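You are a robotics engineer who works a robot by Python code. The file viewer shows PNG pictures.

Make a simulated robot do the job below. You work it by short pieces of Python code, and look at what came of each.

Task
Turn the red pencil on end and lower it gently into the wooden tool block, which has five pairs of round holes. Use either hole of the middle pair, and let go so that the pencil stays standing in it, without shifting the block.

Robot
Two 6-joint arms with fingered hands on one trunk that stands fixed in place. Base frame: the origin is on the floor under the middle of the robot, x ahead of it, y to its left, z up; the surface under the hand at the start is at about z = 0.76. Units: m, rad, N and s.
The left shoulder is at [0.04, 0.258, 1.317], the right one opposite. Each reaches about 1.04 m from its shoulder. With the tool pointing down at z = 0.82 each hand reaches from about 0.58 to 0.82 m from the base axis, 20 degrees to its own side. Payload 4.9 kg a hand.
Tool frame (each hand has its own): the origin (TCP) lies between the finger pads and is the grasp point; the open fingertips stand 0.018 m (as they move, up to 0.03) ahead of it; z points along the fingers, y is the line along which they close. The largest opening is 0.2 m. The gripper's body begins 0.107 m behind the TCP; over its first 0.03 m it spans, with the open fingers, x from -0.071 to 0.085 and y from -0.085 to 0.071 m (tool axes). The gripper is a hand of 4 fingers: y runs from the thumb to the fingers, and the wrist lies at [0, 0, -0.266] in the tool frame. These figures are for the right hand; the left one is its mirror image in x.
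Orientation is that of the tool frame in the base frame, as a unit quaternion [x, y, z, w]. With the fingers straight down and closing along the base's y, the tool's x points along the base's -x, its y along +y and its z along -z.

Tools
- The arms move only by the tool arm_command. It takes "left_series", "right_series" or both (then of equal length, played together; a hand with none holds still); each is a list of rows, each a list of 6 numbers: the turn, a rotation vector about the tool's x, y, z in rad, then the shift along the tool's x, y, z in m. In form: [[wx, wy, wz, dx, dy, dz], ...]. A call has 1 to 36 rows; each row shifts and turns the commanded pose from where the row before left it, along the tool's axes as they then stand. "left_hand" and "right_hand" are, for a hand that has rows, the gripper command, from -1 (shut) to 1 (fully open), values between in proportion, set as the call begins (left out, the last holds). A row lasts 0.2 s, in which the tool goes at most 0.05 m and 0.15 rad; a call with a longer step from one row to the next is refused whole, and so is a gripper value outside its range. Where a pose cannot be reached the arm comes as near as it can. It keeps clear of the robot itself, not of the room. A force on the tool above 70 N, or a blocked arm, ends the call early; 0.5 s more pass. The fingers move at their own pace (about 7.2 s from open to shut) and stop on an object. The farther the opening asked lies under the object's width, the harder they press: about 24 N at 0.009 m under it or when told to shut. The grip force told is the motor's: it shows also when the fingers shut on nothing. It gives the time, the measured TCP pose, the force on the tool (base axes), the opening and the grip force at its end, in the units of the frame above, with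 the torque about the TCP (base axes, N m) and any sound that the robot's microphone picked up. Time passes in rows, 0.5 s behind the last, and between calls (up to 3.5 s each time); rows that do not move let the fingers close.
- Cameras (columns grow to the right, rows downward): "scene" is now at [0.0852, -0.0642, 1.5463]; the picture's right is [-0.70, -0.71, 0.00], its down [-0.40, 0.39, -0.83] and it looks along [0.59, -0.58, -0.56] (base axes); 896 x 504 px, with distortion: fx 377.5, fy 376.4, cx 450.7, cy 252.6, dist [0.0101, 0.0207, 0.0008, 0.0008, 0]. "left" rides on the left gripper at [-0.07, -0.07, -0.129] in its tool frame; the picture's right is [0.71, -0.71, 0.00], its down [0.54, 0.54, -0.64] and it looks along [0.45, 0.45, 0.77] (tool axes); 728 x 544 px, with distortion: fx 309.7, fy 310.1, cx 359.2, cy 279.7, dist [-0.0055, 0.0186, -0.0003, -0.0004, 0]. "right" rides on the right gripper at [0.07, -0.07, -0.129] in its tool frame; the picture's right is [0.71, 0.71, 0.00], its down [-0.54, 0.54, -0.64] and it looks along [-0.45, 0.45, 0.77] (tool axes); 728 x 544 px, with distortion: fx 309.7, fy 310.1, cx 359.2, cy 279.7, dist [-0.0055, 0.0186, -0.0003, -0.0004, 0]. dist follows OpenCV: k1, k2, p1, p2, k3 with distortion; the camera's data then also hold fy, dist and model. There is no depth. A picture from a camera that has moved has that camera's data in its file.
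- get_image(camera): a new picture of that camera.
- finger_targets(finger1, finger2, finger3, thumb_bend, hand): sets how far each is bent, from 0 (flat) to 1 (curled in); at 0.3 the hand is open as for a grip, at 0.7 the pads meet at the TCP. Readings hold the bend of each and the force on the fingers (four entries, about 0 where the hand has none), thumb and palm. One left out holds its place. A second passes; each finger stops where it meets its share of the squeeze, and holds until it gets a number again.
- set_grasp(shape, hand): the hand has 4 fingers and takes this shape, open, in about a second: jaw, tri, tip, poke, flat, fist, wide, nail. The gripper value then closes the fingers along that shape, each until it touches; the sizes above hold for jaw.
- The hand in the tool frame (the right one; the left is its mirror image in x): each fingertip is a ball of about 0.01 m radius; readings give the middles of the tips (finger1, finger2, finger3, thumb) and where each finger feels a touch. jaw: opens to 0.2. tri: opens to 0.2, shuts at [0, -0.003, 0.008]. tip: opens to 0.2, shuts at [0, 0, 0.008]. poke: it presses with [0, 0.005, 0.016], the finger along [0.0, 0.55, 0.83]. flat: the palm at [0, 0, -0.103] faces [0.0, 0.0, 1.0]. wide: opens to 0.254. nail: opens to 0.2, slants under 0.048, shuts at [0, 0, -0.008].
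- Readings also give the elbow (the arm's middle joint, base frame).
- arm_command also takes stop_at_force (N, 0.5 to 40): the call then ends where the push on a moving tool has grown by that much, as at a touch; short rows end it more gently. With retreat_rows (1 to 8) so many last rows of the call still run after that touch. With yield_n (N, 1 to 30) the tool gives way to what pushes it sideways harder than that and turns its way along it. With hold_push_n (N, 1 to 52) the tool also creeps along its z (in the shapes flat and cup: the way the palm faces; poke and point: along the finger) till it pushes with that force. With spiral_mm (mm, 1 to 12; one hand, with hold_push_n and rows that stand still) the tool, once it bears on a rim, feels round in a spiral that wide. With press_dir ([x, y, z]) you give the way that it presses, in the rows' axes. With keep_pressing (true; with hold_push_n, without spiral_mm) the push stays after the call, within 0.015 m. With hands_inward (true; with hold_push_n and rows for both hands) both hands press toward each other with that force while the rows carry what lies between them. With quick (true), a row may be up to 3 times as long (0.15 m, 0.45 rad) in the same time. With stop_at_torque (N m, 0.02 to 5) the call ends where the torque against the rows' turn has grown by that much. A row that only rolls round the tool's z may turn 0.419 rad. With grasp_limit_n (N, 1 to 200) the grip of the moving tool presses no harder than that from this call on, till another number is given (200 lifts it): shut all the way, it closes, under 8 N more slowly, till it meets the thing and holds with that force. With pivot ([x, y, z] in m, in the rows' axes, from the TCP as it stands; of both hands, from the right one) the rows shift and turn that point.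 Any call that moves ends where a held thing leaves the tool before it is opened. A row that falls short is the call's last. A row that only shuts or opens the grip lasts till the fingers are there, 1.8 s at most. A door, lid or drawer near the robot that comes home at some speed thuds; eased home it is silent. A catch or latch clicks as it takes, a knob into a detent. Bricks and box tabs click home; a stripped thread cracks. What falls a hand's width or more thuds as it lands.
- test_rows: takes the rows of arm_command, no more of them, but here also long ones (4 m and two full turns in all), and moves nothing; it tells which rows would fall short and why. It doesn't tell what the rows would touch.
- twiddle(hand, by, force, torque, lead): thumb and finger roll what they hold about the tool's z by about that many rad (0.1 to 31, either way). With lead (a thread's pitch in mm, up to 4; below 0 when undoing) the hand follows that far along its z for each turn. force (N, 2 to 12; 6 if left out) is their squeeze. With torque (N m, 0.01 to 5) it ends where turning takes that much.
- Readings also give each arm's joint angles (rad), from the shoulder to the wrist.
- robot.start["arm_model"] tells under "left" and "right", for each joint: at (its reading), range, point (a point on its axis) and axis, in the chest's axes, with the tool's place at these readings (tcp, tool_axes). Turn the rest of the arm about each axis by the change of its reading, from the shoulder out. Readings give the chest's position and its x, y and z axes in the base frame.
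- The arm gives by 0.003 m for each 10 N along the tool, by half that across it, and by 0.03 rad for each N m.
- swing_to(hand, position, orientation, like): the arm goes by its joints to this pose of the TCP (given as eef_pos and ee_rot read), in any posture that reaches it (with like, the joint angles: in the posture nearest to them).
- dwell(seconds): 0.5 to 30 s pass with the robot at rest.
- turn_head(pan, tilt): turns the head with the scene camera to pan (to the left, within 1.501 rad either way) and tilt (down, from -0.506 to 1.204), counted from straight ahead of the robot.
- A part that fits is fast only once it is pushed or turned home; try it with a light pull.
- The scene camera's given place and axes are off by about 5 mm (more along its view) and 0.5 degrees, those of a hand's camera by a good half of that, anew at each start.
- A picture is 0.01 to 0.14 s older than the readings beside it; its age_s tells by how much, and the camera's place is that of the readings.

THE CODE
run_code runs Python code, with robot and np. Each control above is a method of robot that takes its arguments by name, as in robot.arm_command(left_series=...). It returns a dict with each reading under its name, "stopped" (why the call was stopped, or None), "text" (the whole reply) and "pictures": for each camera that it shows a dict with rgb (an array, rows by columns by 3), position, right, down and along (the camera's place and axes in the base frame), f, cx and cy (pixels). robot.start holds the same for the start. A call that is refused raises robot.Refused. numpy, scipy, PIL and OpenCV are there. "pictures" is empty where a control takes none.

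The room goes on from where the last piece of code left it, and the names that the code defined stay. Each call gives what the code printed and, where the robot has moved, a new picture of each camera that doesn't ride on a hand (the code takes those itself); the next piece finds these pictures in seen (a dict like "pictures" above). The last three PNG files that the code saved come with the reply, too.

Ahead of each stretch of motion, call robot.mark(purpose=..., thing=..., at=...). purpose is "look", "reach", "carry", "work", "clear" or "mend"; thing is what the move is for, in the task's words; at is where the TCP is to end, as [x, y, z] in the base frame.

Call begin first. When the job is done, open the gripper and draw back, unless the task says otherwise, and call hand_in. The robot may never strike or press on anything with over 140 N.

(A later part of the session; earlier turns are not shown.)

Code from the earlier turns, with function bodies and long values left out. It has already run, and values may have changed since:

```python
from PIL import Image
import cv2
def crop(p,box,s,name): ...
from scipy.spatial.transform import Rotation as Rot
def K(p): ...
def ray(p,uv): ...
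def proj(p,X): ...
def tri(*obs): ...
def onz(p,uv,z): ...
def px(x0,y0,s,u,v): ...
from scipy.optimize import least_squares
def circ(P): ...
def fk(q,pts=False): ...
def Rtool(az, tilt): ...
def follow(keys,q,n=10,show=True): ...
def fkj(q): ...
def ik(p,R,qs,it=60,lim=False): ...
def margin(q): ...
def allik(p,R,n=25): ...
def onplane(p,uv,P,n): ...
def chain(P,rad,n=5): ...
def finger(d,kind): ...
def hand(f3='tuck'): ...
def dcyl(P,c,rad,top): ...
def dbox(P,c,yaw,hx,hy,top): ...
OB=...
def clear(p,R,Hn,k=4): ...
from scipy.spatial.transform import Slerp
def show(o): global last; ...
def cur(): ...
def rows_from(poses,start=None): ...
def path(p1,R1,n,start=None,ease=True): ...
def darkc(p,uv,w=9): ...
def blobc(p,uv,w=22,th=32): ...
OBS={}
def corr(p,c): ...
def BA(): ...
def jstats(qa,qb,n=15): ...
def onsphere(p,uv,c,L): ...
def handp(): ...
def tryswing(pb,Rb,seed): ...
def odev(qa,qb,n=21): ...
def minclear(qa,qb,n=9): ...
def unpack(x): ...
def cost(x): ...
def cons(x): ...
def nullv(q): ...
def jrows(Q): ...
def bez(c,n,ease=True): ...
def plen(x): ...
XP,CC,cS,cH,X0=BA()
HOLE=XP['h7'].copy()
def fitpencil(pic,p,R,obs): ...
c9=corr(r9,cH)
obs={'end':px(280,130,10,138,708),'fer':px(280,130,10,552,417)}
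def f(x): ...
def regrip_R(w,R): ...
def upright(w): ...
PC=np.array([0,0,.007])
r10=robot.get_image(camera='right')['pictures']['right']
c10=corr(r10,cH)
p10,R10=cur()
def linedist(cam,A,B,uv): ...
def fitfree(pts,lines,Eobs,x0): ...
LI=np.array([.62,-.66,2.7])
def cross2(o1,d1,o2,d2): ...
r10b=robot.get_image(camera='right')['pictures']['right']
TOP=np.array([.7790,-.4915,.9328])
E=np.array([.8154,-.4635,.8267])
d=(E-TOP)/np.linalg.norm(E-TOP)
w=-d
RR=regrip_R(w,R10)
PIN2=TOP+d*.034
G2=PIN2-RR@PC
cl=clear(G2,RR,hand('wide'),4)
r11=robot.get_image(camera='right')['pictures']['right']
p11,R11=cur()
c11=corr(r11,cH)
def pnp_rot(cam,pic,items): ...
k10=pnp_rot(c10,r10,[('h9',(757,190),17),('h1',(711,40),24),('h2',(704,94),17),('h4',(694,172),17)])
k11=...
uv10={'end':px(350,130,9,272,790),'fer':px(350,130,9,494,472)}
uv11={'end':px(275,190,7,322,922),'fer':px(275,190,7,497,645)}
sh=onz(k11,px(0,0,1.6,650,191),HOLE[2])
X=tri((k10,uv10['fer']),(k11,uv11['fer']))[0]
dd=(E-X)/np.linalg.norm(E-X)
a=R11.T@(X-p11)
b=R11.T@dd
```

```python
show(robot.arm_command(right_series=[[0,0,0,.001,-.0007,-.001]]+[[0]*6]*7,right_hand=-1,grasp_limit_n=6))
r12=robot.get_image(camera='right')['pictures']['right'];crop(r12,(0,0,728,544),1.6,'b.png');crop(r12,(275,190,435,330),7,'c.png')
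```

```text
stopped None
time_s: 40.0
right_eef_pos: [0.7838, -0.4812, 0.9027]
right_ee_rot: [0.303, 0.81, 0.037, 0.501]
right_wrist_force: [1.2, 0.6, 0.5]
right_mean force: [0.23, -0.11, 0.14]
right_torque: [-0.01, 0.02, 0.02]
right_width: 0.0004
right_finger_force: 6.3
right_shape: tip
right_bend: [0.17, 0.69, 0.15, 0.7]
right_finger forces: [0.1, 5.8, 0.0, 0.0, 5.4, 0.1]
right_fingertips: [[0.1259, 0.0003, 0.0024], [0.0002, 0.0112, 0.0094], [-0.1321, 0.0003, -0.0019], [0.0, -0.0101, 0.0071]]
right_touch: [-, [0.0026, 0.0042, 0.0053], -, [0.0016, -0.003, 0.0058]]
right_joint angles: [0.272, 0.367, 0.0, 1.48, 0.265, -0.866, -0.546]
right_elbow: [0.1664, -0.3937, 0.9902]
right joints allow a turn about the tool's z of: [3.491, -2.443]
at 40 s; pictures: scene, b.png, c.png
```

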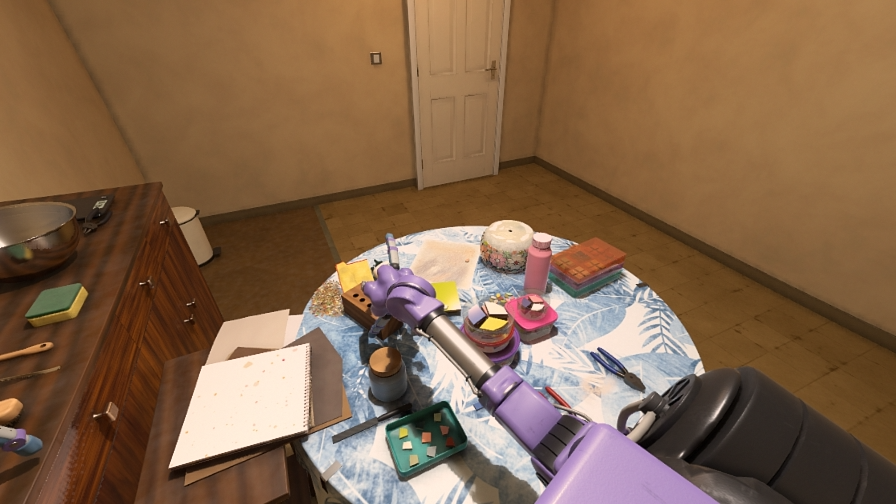

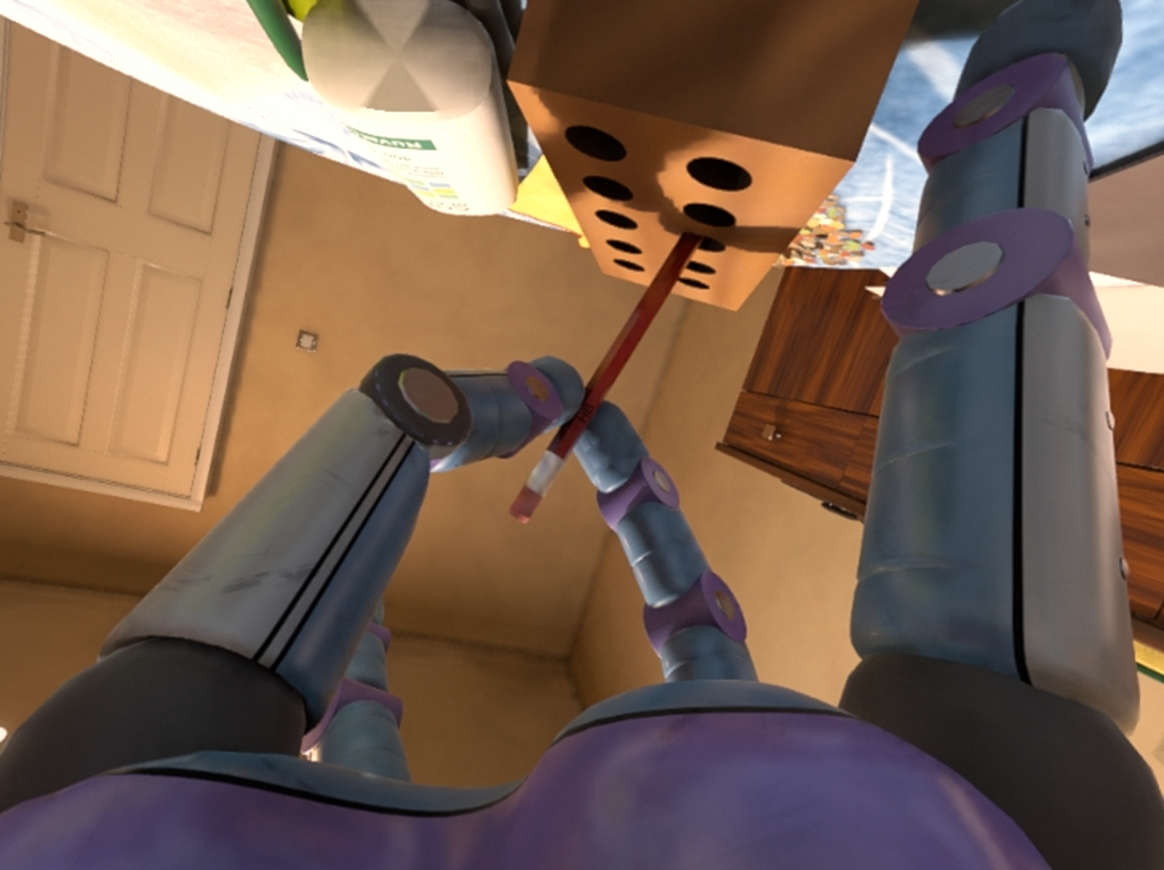

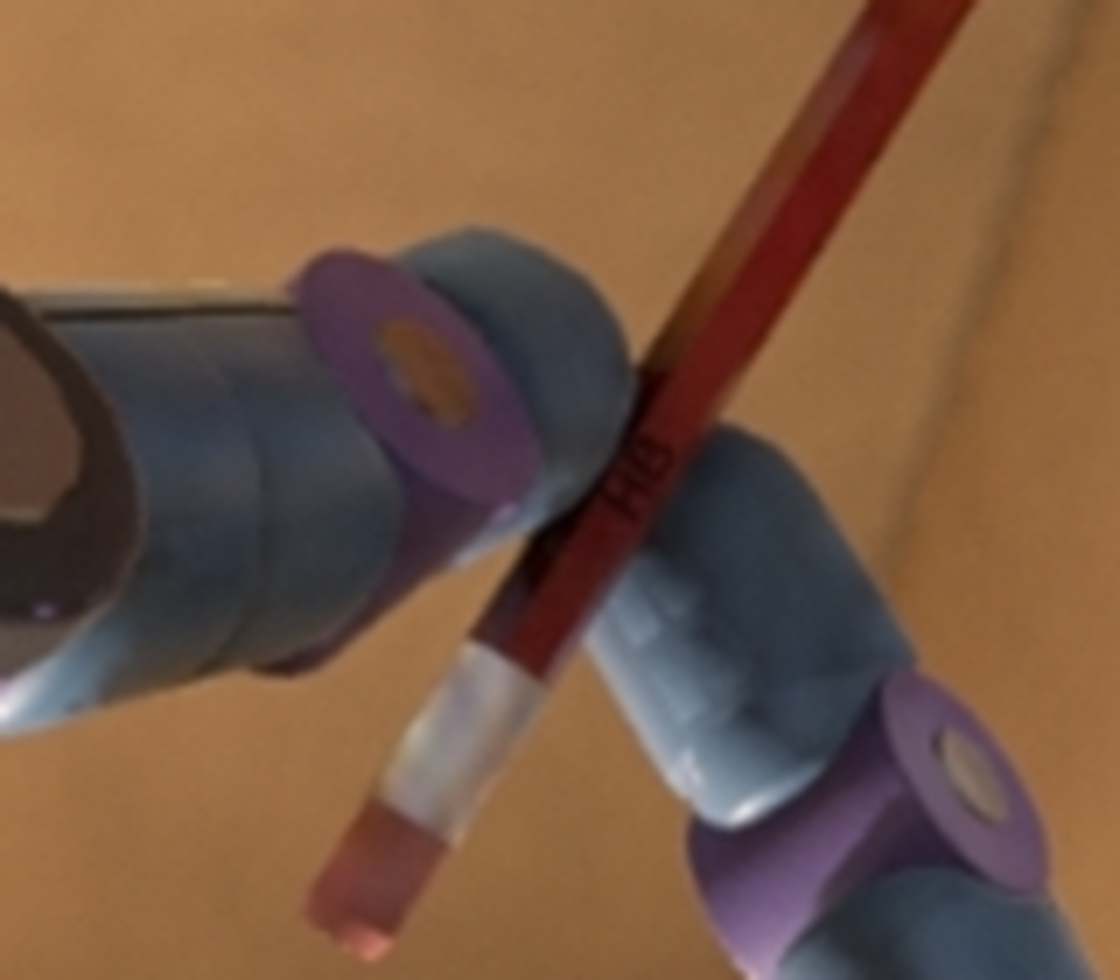

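```python
p12,R12=cur();PT2=np.array([.002,.0006,.0055]);pin=p12+R12@PT2
E=np.array([.8152,-.4635,.8267]);d=(E-pin)/np.linalg.norm(E-pin);L2=.136;tip0=pin+d*L2;DT=R12.T@d
print(pin,d,tip0,DT)
RU=upright(-d)@R12;az=np.degrees(np.arctan2(RU[1,2],RU[0,2]));RU=Rot.from_euler('z',-40-az,degrees=True).as_matrix()@RU;print(az)
sl=Slerp([0,1],Rot.from_matrix([R12,RU]));P=[]
Hn=hand('wide');Hn['f1']=finger((1,0),'open')
for i,s in enumerate(np.linspace(0,1,13)[1:]):
    s=s*s*(3-2*s);R=sl(s).as_matrix();dd=R@DT;Es=E+(HOLE-E)*s;tz=tip0[2]+.005*min(1,(i+1)/3)
    tip=Es+dd*(tz-Es[2])/dd[2];P.append((tip-dd*L2-R@PT2,R))
cl=min(clear(p,R,Hn,1) for p,R in P);print(cl,P[-1][0]);rw=rows_from(P)
t_=robot.test_rows(right_series=rw)['text'];print(t_)
assert cl[0][0]>.004 and 'every row is in reach' in t_
robot.mark(purpose='mend',thing='red pencil',at=(P[-1][0]-[0,0,.005]).tolist())
show(robot.arm_command(right_series=rw,stop_at_force=4))
r13=robot.get_image(camera='right')['pictures']['right'];crop(r13,(0,0,728,544),1.6,'b.png');crop(r13,(275,190,435,330),7,'c.png')
p13,R13=cur();print(p13+R13@PT2-HOLE,R13@DT)
```

```text
[ 0.788  -0.481   0.8986] [ 0.3446  0.2219 -0.9121] [ 0.8349 -0.4508  0.7746] [0.7284 0.0054 0.6852]
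-31.502312528063804
[(0.001, 'f1', 'block')] [ 0.817  -0.4577  0.9208]
every row is in reach
right fingertips at the last pose, as now bent (base frame): [[0.75, -0.404, 0.828], [0.828, -0.453, 0.915], [0.884, -0.514, 1.019], [0.814, -0.469, 0.916]]
Traceback (most recent call last):
  File "code50", line 13, in <module>
    assert cl[0][0]>.004 and 'every row is in reach' in t_
           ^^^^^^^^^^^^^^^^^^^^^^^^^^^^^^^^^^^^^^^^^^^^^^^
AssertionError
at 40 s; pictures: scene
```

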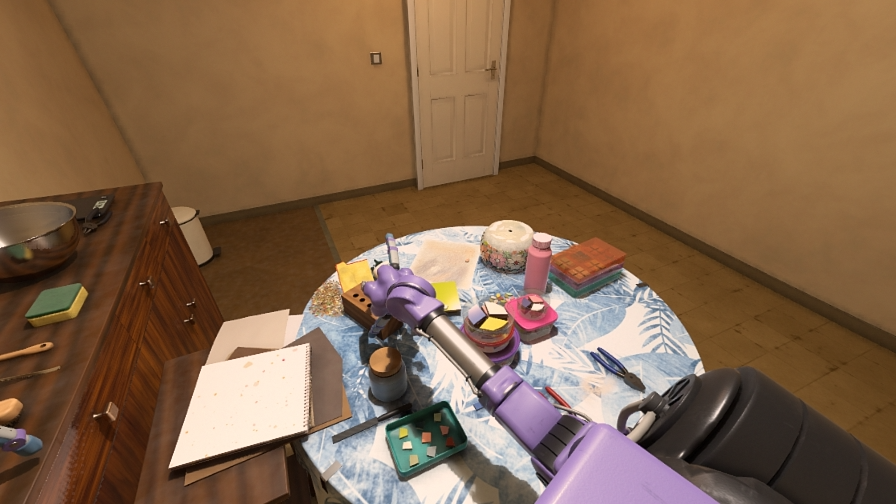

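```python
Hn['f1']=chain([(a,0,z) for a,z in [(.056,-.122),(.107,-.059),(.122,-.02),(.126,.0024)]],.012)
cls=[clear(p,R,Hn,1)[0][0] for p,R in P];print(cls)
assert min(cls)>.008
robot.mark(purpose='mend',thing='red pencil',at=(P[-1][0]-[0,0,.005]).tolist())
show(robot.arm_command(right_series=rw,stop_at_force=4))
r13=robot.get_image(camera='right')['pictures']['right'];crop(r13,(0,0,728,544),1.6,'b.png');crop(r13,(275,190,435,330),7,'c.png')
p13,R13=cur();print(p13+R13@PT2-HOLE,R13@DT)
```

```text
[0.011, 0.011, 0.012, 0.013, 0.014, 0.016, 0.017, 0.019, 0.02, 0.021, 0.022, 0.022]
stopped None
time_s: 42.8
right_eef_pos: [0.8173, -0.4572, 0.9232]
right_ee_rot: [0.309, 0.864, -0.132, 0.375]
right_wrist_force: [-0.3, -0.1, -0.5]
right_torque: [-0.02, -0.02, 0.0]
right_width: 0.0003
right_finger_force: 6.6
right_shape: tip
right_bend: [0.17, 0.69, 0.26, 0.7]
right_finger forces: [0.1, 5.7, 0.0, 0.0, 5.7, 0.1]
right_fingertips: [[0.1273, -0.0004, 0.0015], [0.0002, 0.0112, 0.0094], [-0.1161, 0.0007, 0.0061], [0.0, -0.0101, 0.0071]]
right_touch: [-, [0.0026, 0.0047, 0.0058], -, [0.0018, -0.0026, 0.007]]
right_joint angles: [0.595, 0.145, 0.0, 1.241, 0.03, -1.388, -0.504]
right_elbow: [0.2708, -0.3122, 1.028]
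right joints allow a turn about the tool's z of: [3.491, -2.443]
[0.0004 0.0005 0.0912] [ 0.0071  0.0059 -1.    ]
at 43 s; pictures: scene, b.png, c.png
```

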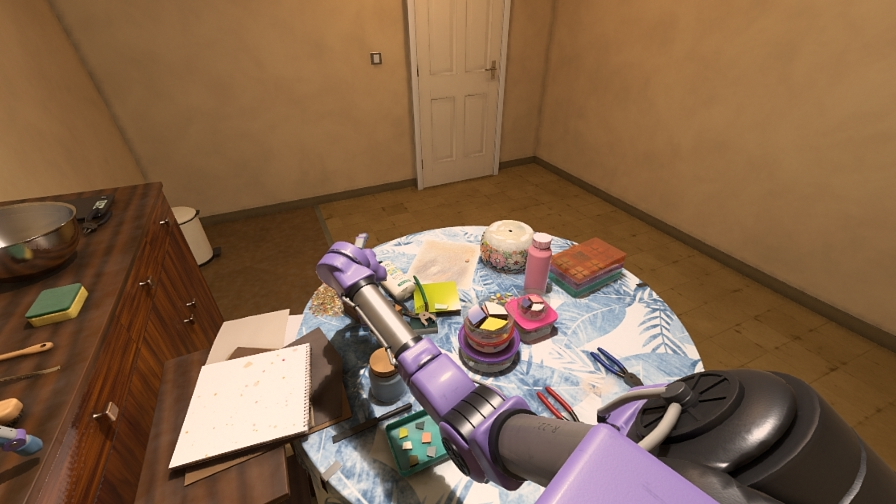

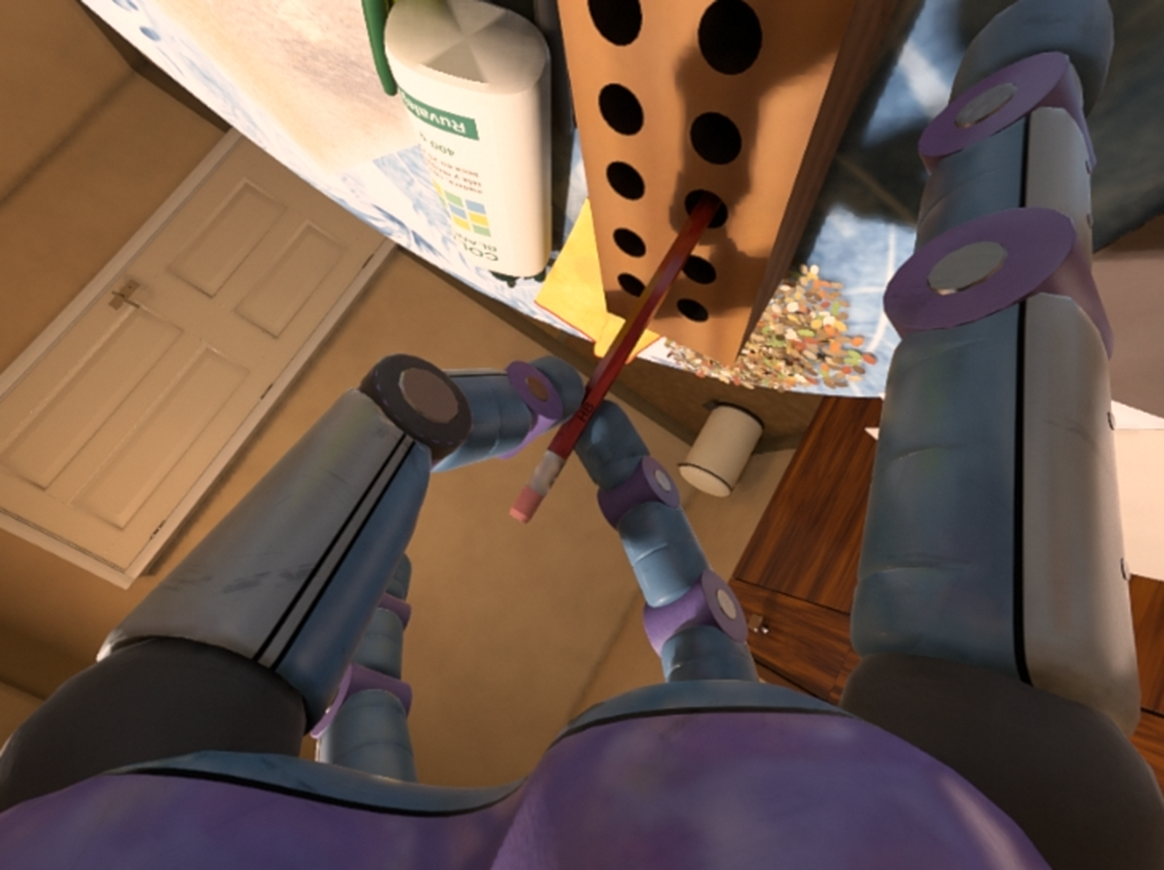

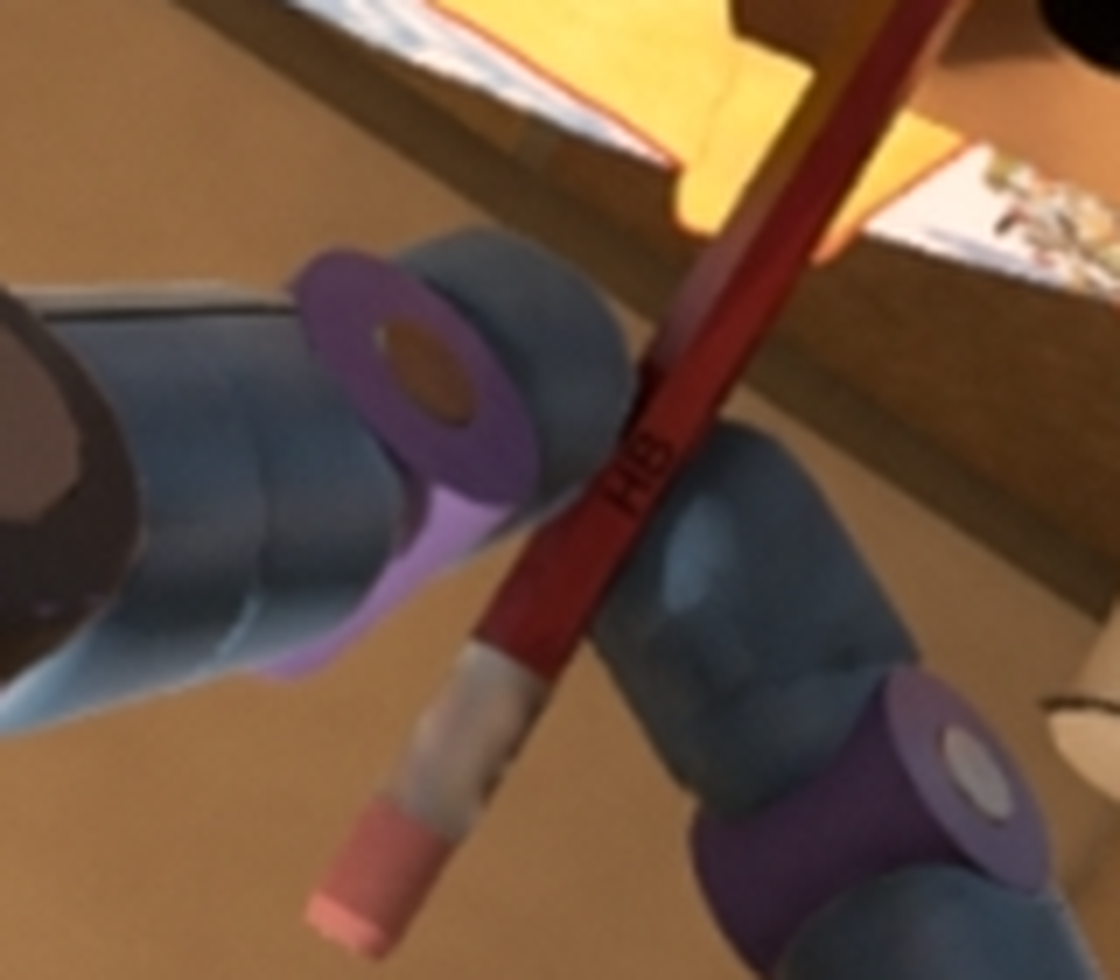

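```python
P=[(p13+np.array([-.0006,-.0006,0])*min(1,i/3)-np.array([0,0,.001*i]),R13) for i in range(1,17)]
show(robot.arm_command(right_series=rows_from(P),stop_at_force=1.2))
r14=robot.get_image(camera='right')['pictures']['right'];crop(r14,(0,0,728,544),1.6,'b.png');crop(r14,(275,190,435,330),7,'c.png')
p14,R14=cur();print(p14+R14@PT2-HOLE,R14@DT)
```

```text
stopped stopped in row 9 (right hand): the force on the tool changed by as much as was asked; the commanded pose now lies on the row's line, as far along as the tool got
time_s: 45.2
right_eef_pos: [0.8152, -0.4575, 0.9141]
right_ee_rot: [0.309, 0.864, -0.132, 0.376]
right_wrist_force: [-0.6, -1.1, 0.8]
right_torque: [-0.01, -0.01, -0.04]
right_width: 0.0003
right_finger_force: 5.9
right_shape: tip
right_bend: [0.17, 0.69, 0.26, 0.7]
right_finger forces: [0.0, 5.9, 0.1, 0.0, 5.9, 0.0]
right_fingertips: [[0.1273, -0.0004, 0.0015], [-0.0006, 0.0115, 0.0088], [-0.1161, 0.0007, 0.0061], [0.0, -0.0101, 0.0071]]
right_touch: [-, [0.0024, 0.0041, 0.0056], -, [0.001, -0.0027, 0.0069]]
right_joint angles: [0.588, 0.145, 0.0, 1.232, 0.021, -1.37, -0.504]
right_elbow: [0.2735, -0.3109, 1.0283]
right joints allow a turn about the tool's z of: [3.491, -2.443]
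stopped in row 9 (right hand): the force on the tool changed by as much as was asked; the commanded pose now lies on the row's line, as far along as the tool got
[-0.0017  0.0002  0.0822] [ 0.0088  0.0053 -0.9999]
at 45 s; pictures: scene, b.png, c.png
```

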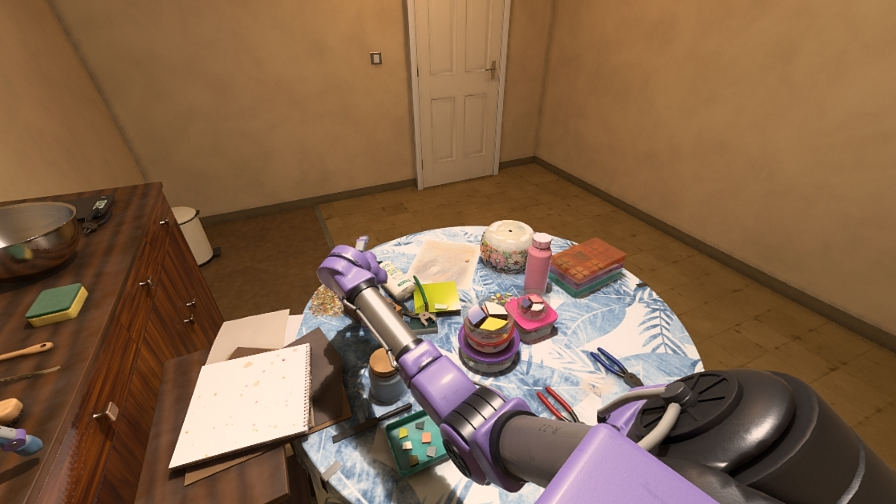

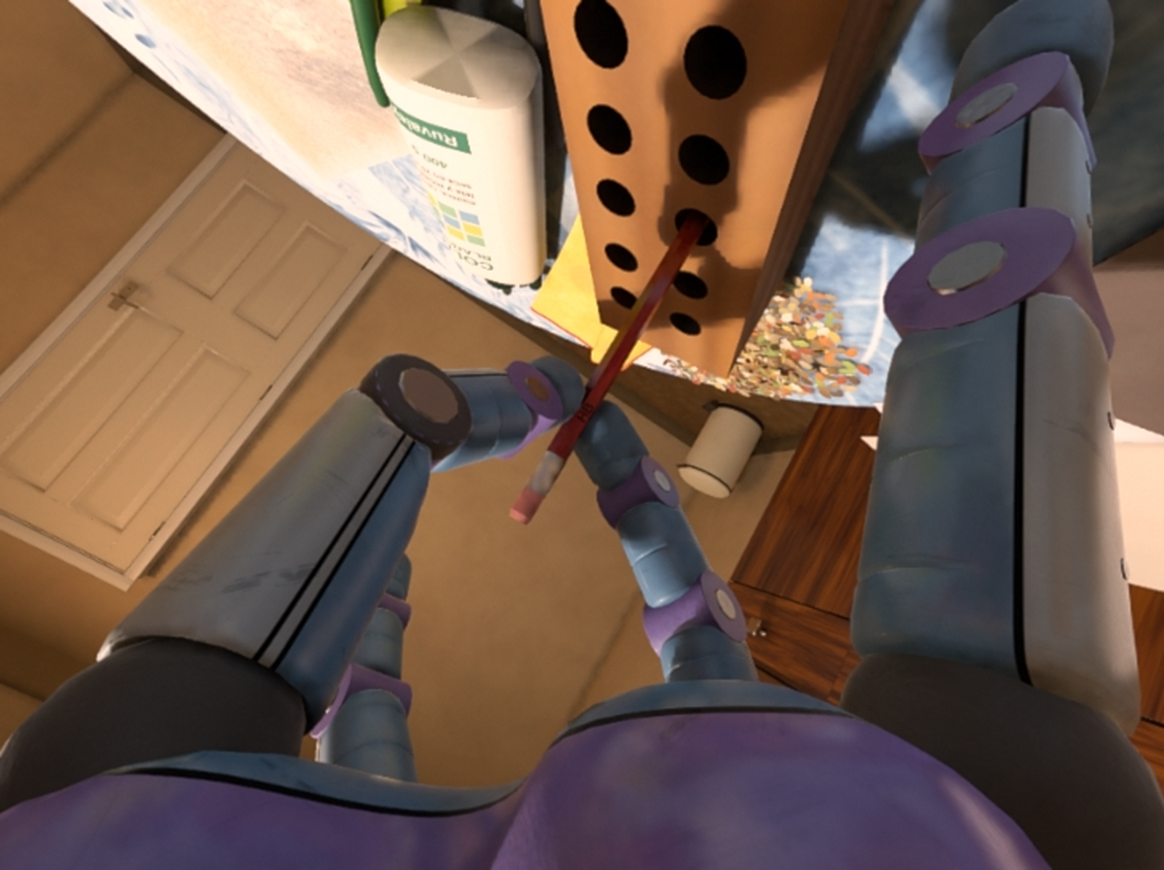

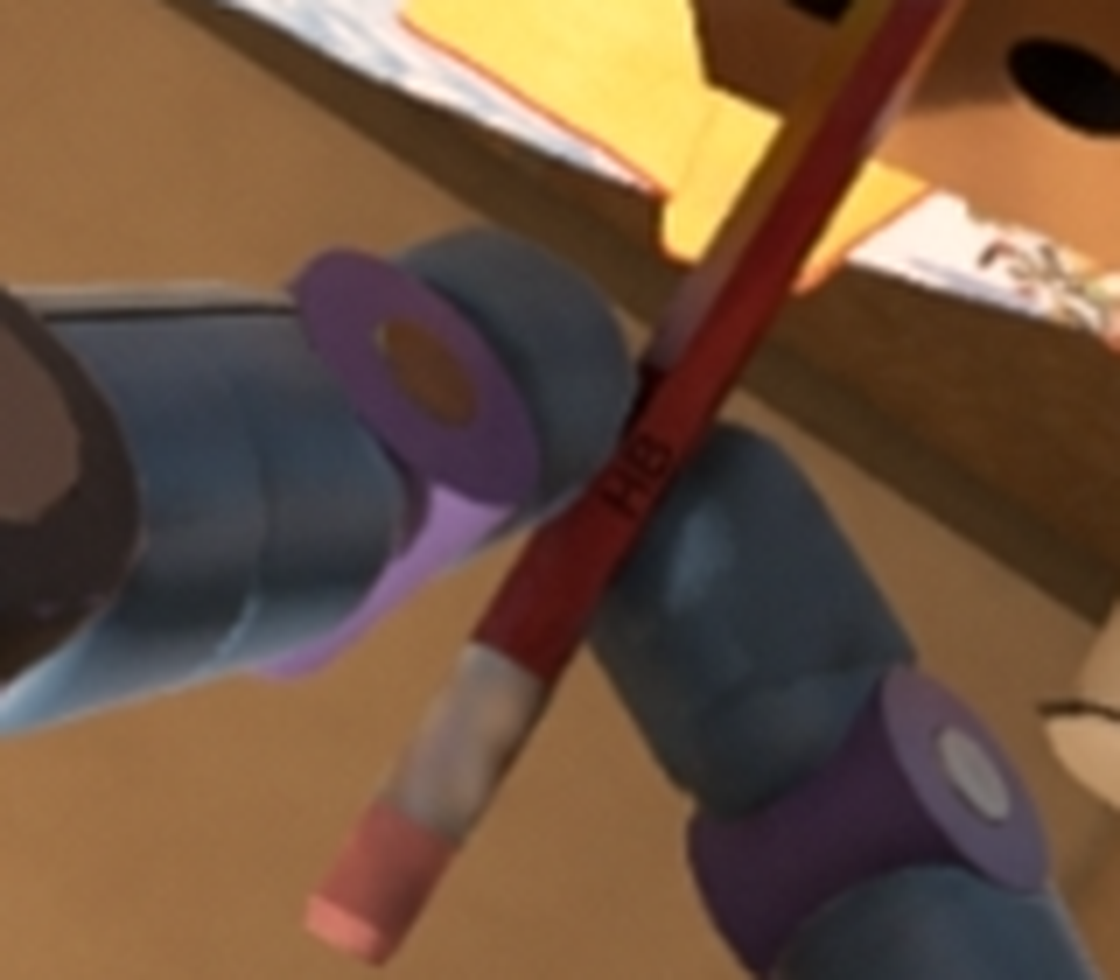

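```python
pEnd=p14+np.array([-.055,.045,.14])
robot.mark(purpose='clear',thing='red pencil',at=pEnd.tolist())
show(robot.arm_command(right_series=[[0]*6],right_hand=-0.48))
r15=robot.get_image(camera='right')['pictures']['right'];crop(r15,(0,0,728,544),1.6,'b.png')
```

```text
stopped None
time_s: 46.6
right_eef_pos: [0.8153, -0.4576, 0.914]
right_ee_rot: [0.309, 0.864, -0.132, 0.376]
right_wrist_force: [-1.1, 1.2, 0.1]
right_mean force: [0.05, -0.04, 0.52]
right_torque: [0.0, 0.01, 0.01]
right_width: 0.0517
right_finger_force: 0.0
right_shape: tip
right_bend: [0.0, 0.6, 0.0, 0.6]
right_finger forces: [0.1, 0.1, 0.0, 0.0, 0.1, 0.0]
right_fingertips: [[0.1437, 0.0003, -0.0123], [0.0005, 0.0366, 0.0084], [-0.1444, -0.0004, -0.0125], [-0.0006, -0.035, 0.0085]]
right_joint angles: [0.588, 0.145, 0.0, 1.23, 0.021, -1.37, -0.504]
right_elbow: [0.2735, -0.3109, 1.0283]
right joints allow a turn about the tool's z of: [3.491, -2.443]
at 47 s; pictures: scene, b.png
```

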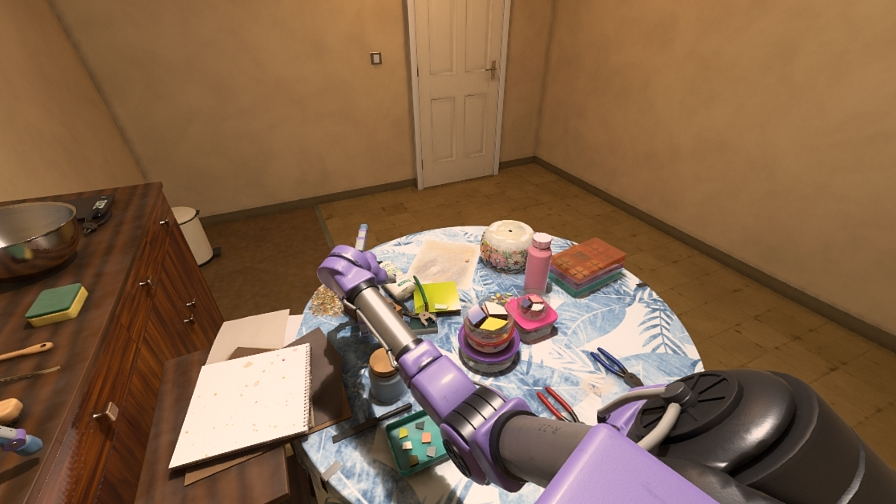

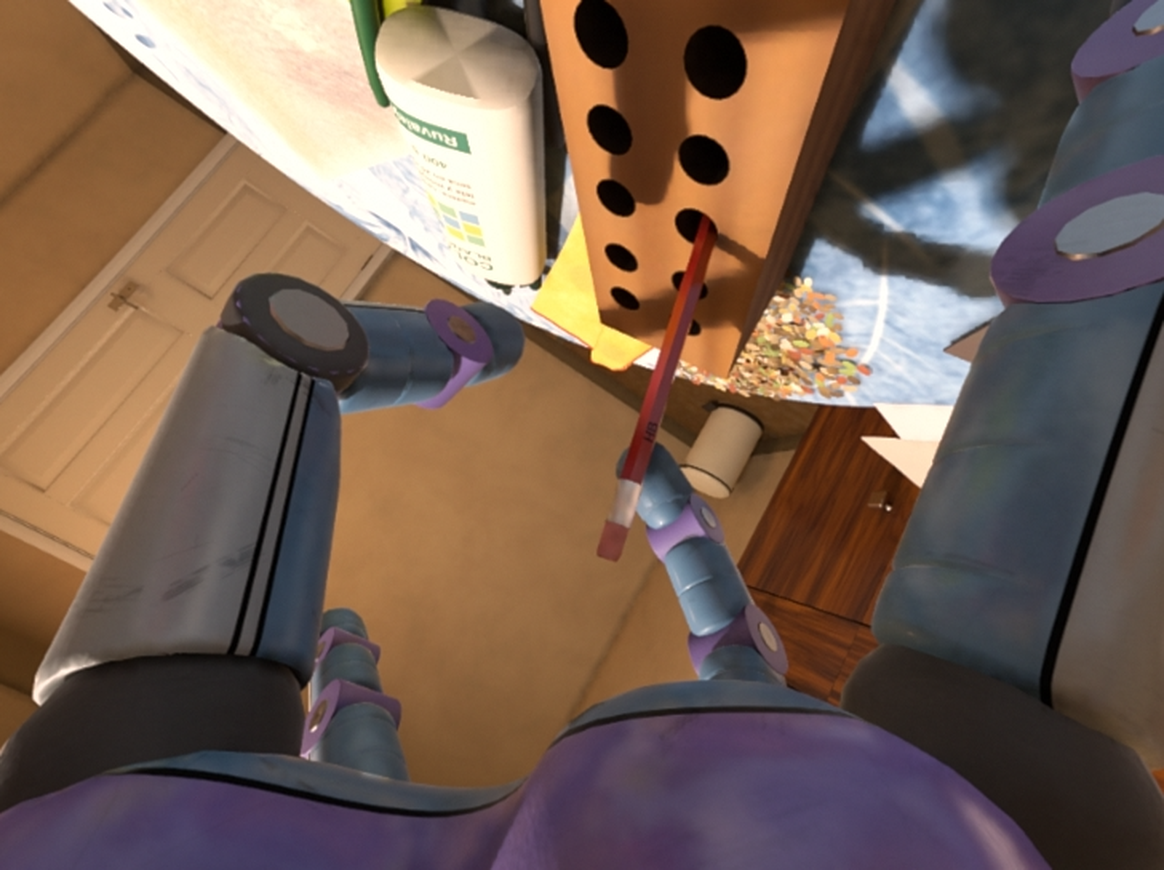

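```python
crop(r15,(360,260,450,360),9,'c.png')
im=dict(r15);im['rgb']=(255*(r15['rgb']/255.)**.6).astype(np.uint8);crop(im,(405,115,495,185),11,'b.png')
p15,R15=cur();c15=corr(r15,cH);TIPW=p14+R14@(PT2+DT*L2);print(TIPW-HOLE)
for n,a in (('end',(607,557)),('fer',(630,482))):
    o,dr=ray(c15,px(0,0,1.6,*a))
    for t in (.14,.15,.16,.17,.18):
        X=o+dr*t;print(n,t,R15.T@(X-p15),round(np.linalg.norm(X-TIPW),4),round(np.degrees(np.arccos((X-TIPW)[2]/np.linalg.norm(X-TIPW))),1))
```

```text
[-0.0005  0.0009 -0.0538]
end 0.14 [-0.0031  0.0155 -0.0389] 0.173 10.7
end 0.15 [-0.0083  0.0215 -0.0328] 0.1721 9.6
end 0.16 [-0.0135  0.0276 -0.0267] 0.1717 9.6
end 0.17 [-0.0187  0.0336 -0.0206] 0.1719 10.7
end 0.18 [-0.0238  0.0396 -0.0145] 0.1728 12.6
fer 0.14 [ 0.0115  0.0102 -0.0239] 0.1519 11.2
fer 0.15 [ 0.0074  0.0158 -0.0167] 0.1492 9.5
fer 0.16 [ 0.0033  0.0215 -0.0095] 0.1471 9.0
fer 0.17 [-0.0009  0.0271 -0.0024] 0.1457 10.1
fer 0.18 [-0.005   0.0327  0.0048] 0.145 12.4
at 47 s; pictures: c.png, b.png
```

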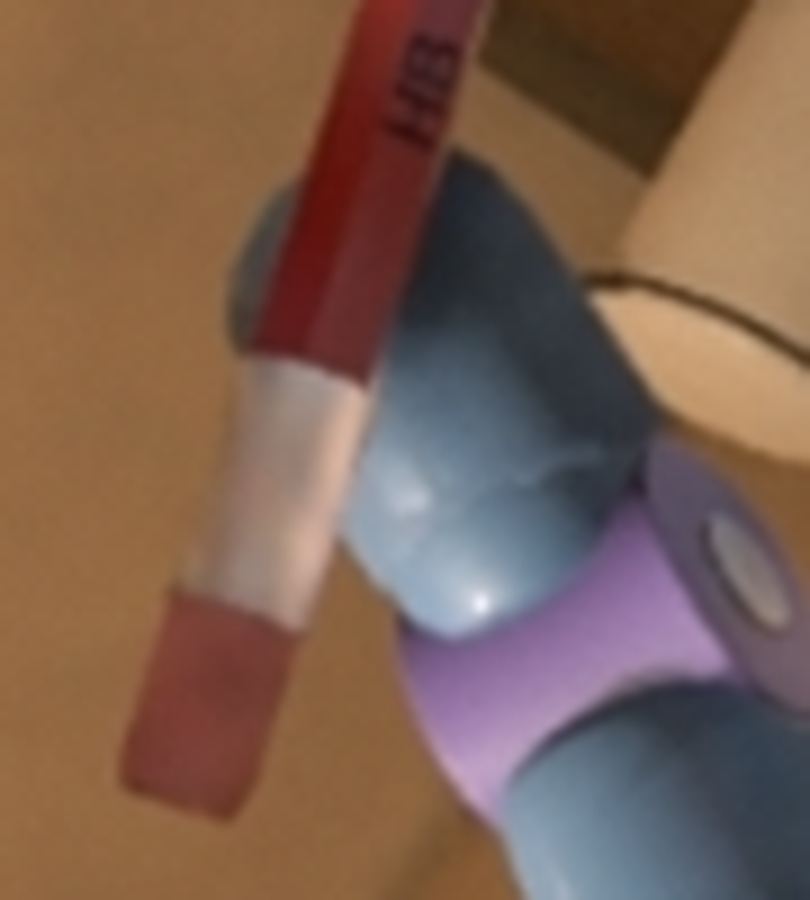

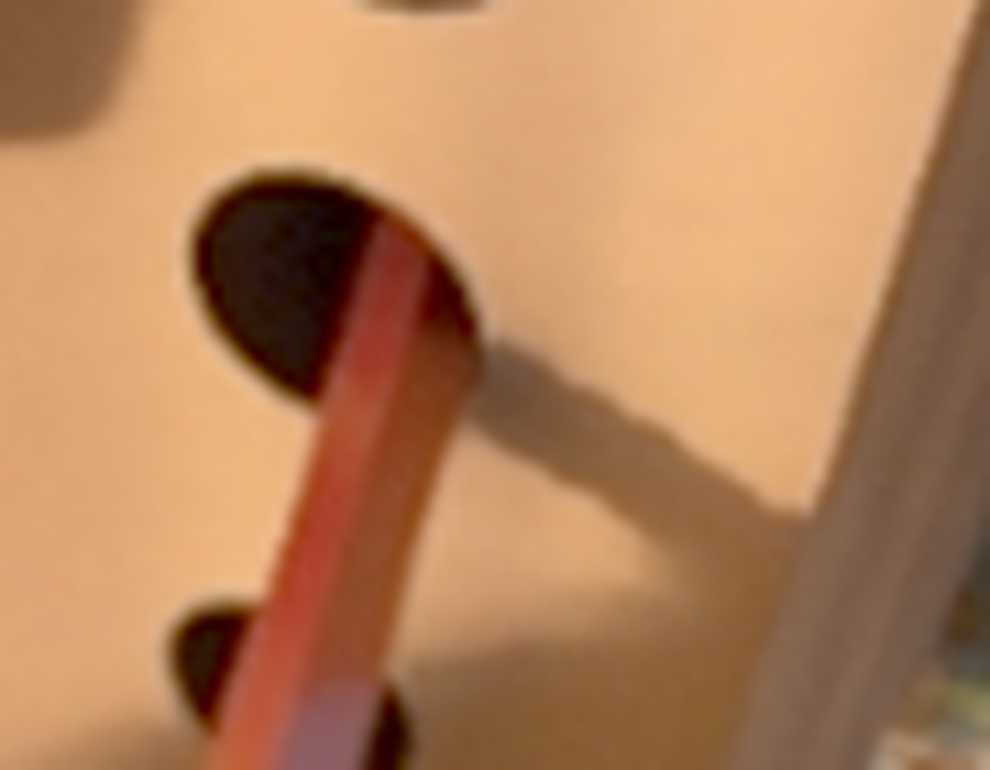

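```python
pEnd=np.array([.735,-.52,1.075]);REnd=Rot.from_euler('z',25,degrees=True).as_matrix()@R15
c1=p15+R15[:,1]*.025+[0,0,.06];c2=p15+[-.005,.01,.15];sl=Slerp([0,1],Rot.from_matrix([R15,REnd]));P=[]
for s in np.linspace(0,1,17)[1:]:
    s=s*s*(3-2*s);P.append(((1-s)**3*p15+3*s*(1-s)**2*c1+3*s*s*(1-s)*c2+s**3*pEnd,sl(s*s).as_matrix()))
top=p15+R15@[-.011,.025,-.030];PEN=np.linspace(HOLE+[0,.005,0],top,25)
OB['pencil']=lambda X:np.linalg.norm(X[:,None]-PEN[None],axis=2).min(1)-.004
Hn=hand('wide')
for k,sg in (('f2',1),('th',-1)): Hn[k]=chain([(0,sg*a,z) for a,z in [(.056,-.122),(.07,-.043),(.046,-.01),(.036,.008)]],.011)
cls=[clear(p,R,Hn,1)[0] for p,R in P];print(cls);rw=rows_from(P);t_=robot.test_rows(right_series=rw)['text'];print(t_)
assert min(cls)[0]>.006 and 'every row is in reach' in t_
robot.mark(purpose='clear',thing='red pencil',at=pEnd.tolist())
show(robot.arm_command(right_series=rw,right_hand=1))
r16=robot.get_image(camera='right')['pictures']['right'];crop(r16,(0,0,728,544),1.6,'b.png')
s16=robot.get_image(camera='scene')['pictures']['scene'];crop(s16,(320,240,430,350),9,'a.png')
```

```text
[(0.008, 'f2', 'pencil'), (0.01, 'f2', 'pencil'), (0.011, 'f2', 'pencil'), (0.012, 'f2', 'pencil'), (0.015, 'f2', 'pencil'), (0.023, 'f2', 'pencil'), (0.037, 'f2', 'pencil'), (0.051, 'f2', 'pencil'), (0.067, 'f2', 'pencil'), (0.082, 'f2', 'pencil'), (0.097, 'f2', 'pencil'), (0.11, 'f2', 'pencil'), (0.122, 'f1', 'lid'), (0.124, 'f1', 'stack'), (0.114, 'f1', 'stack'), (0.11, 'f1', 'stack')]
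every row is in reach
right fingertips at the last pose, as now bent (base frame): [[0.631, -0.493, 0.979], [0.75, -0.487, 1.071], [0.822, -0.543, 1.191], [0.732, -0.556, 1.071]]
stopped None
time_s: 50.3
right_eef_pos: [0.7355, -0.5215, 1.0758]
right_ee_rot: [0.115, 0.91, -0.051, 0.395]
right_wrist_force: [0.0, -0.8, -0.2]
right_torque: [0.01, 0.01, -0.01]
right_width: 0.2001
right_finger_force: 0.0
right_shape: tip
right_bend: [0.0, 0.3, 0.0, 0.3]
right_finger forces: [0.0, 0.1, 0.0, 0.0, 0.1, 0.0]
right_fingertips: [[0.146, -0.0003, -0.0126], [0.0002, 0.1104, 0.0074], [-0.1464, 0.0006, -0.0128], [0.0003, -0.1095, 0.009]]
right_joint angles: [0.449, 0.665, 0.0, 1.719, 0.935, -1.621, -0.778]
right_elbow: [0.1968, -0.4894, 1.0673]
right joints allow a turn about the tool's z of: [3.665, -2.094]
at 50 s; pictures: scene, b.png, a.png
```

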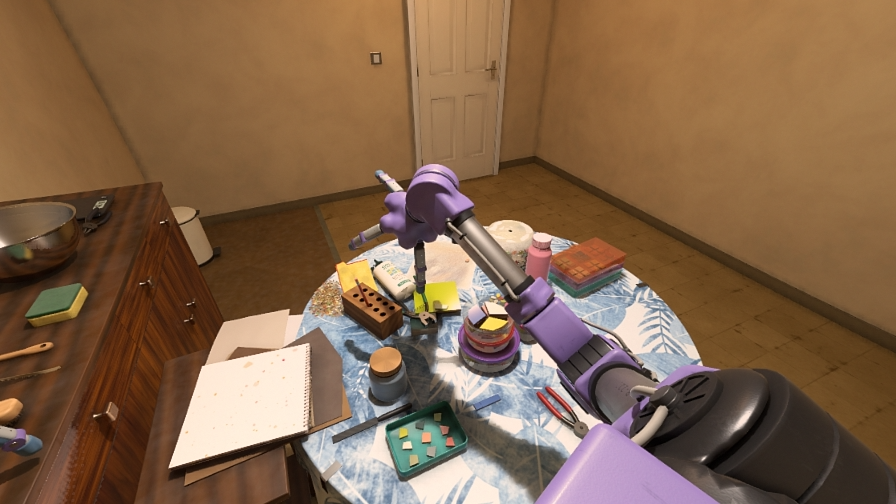

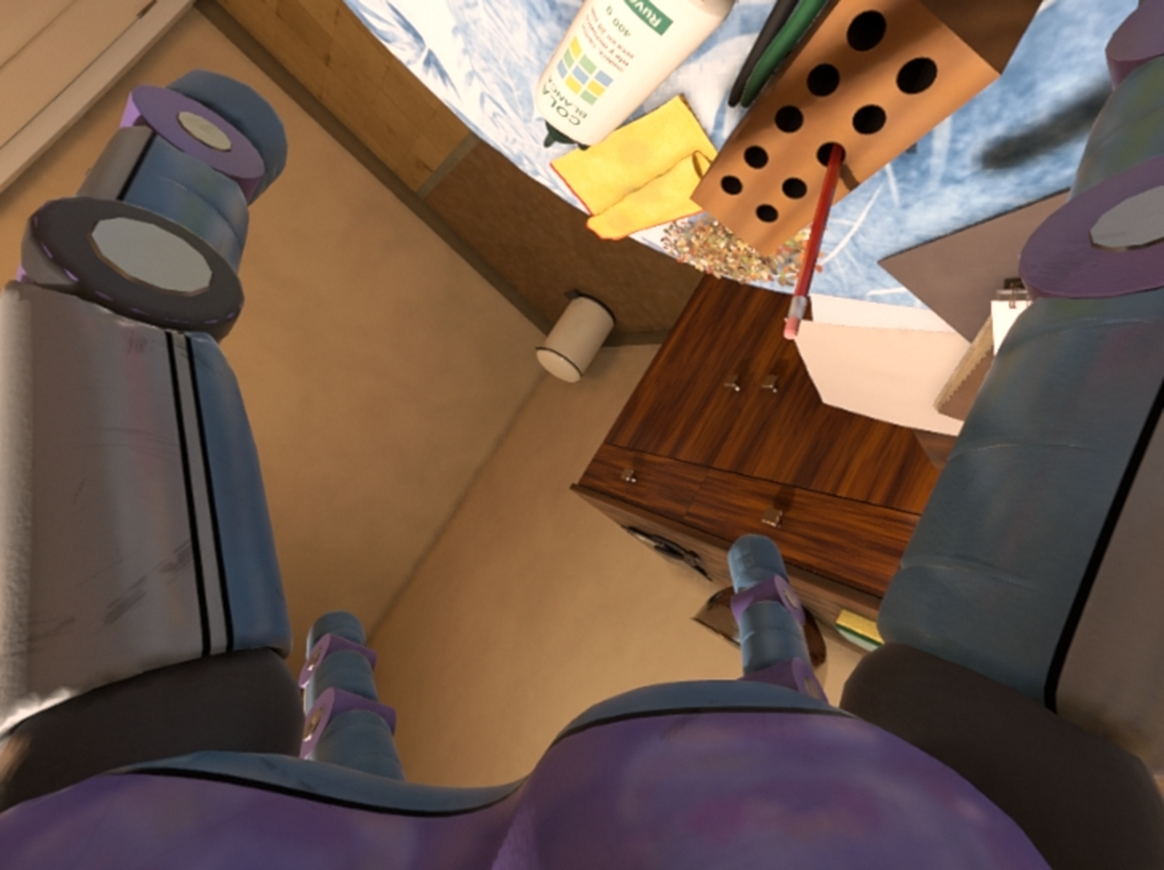

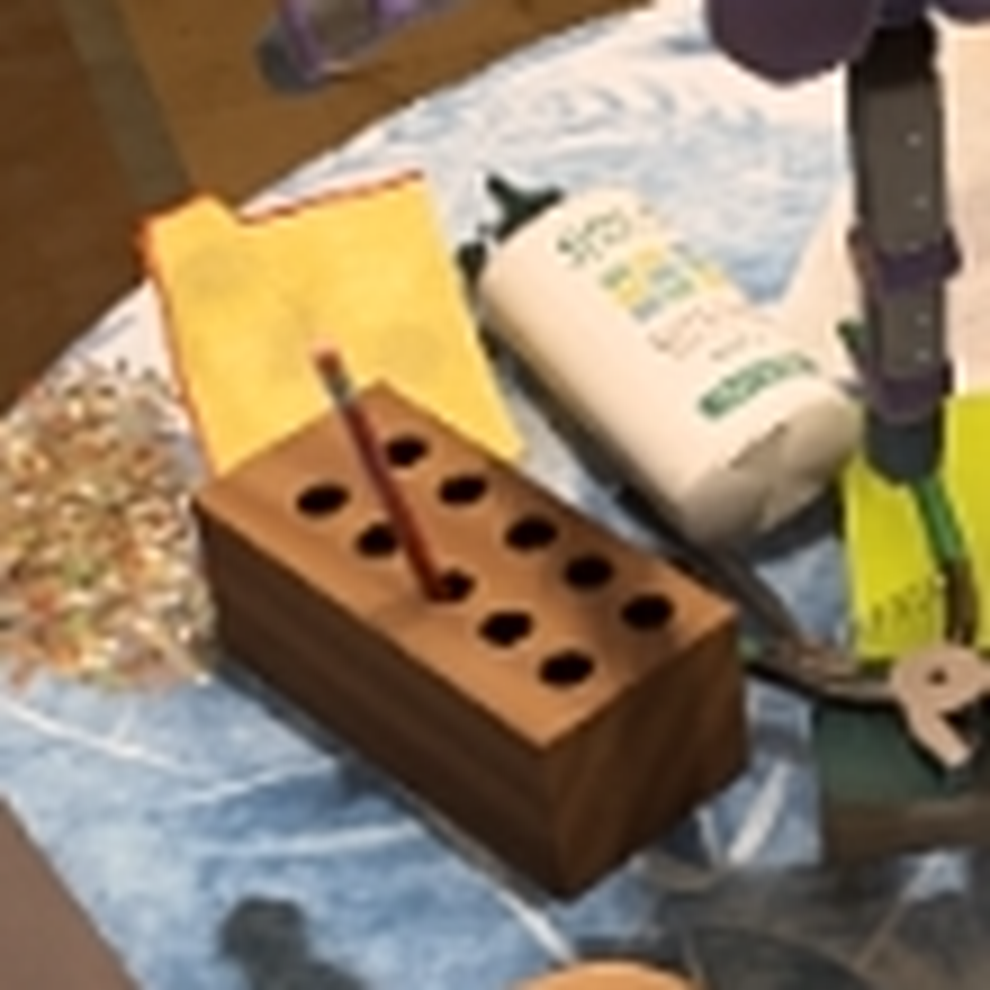

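```python
c16=corr(r16,cH);cs16=corr(s16,cS)
X,e=tri((c16,px(0,0,1.6,789,335)),(cs16,px(320,240,9,322,348)));En=onz(c16,px(0,0,1.6,837,154),HOLE[2]);v=X-En
print(X,e,En-HOLE,'lean',np.degrees(np.arccos(v[2]/np.linalg.norm(v))),np.linalg.norm(v),v/v[2])
print([np.round(np.array(darkc(s16,OBS['h%d'%i]['sc'],5)[0])-OBS['h%d'%i]['sc'],2).tolist() for i in (0,2,3,5,6,9)])
robot.dwell(seconds=3)
r17=robot.get_image(camera='right')['pictures']['right'];s17=robot.get_image(camera='scene')['pictures']['scene']
Image.fromarray(np.hstack([cv2.resize(p['rgb'][70:225,465:555],None,fx=6,fy=6,interpolation=cv2.INTER_CUBIC) for p in (r16,r17)])).save('b.png')
Image.fromarray(np.hstack([cv2.resize(p['rgb'][265:345,335:410],None,fx=8,fy=8,interpolation=cv2.INTER_CUBIC) for p in (s16,s17)])).save('a.png')
```

```text
[ 0.8138 -0.4287  0.9418] [0.0005, 0.0005] [-0.0029  0.0012  0.    ] lean 14.152902800605897 0.11870446543769189 [-0.0228  0.2511  1.    ]
[[-0.19, 0.15], [0.38, -0.22], [0.15, -0.08], [0.19, -0.1], [-0.02, -0.01], [-0.01, 0.02]]
at 53 s; pictures: scene, b.png, a.png
```

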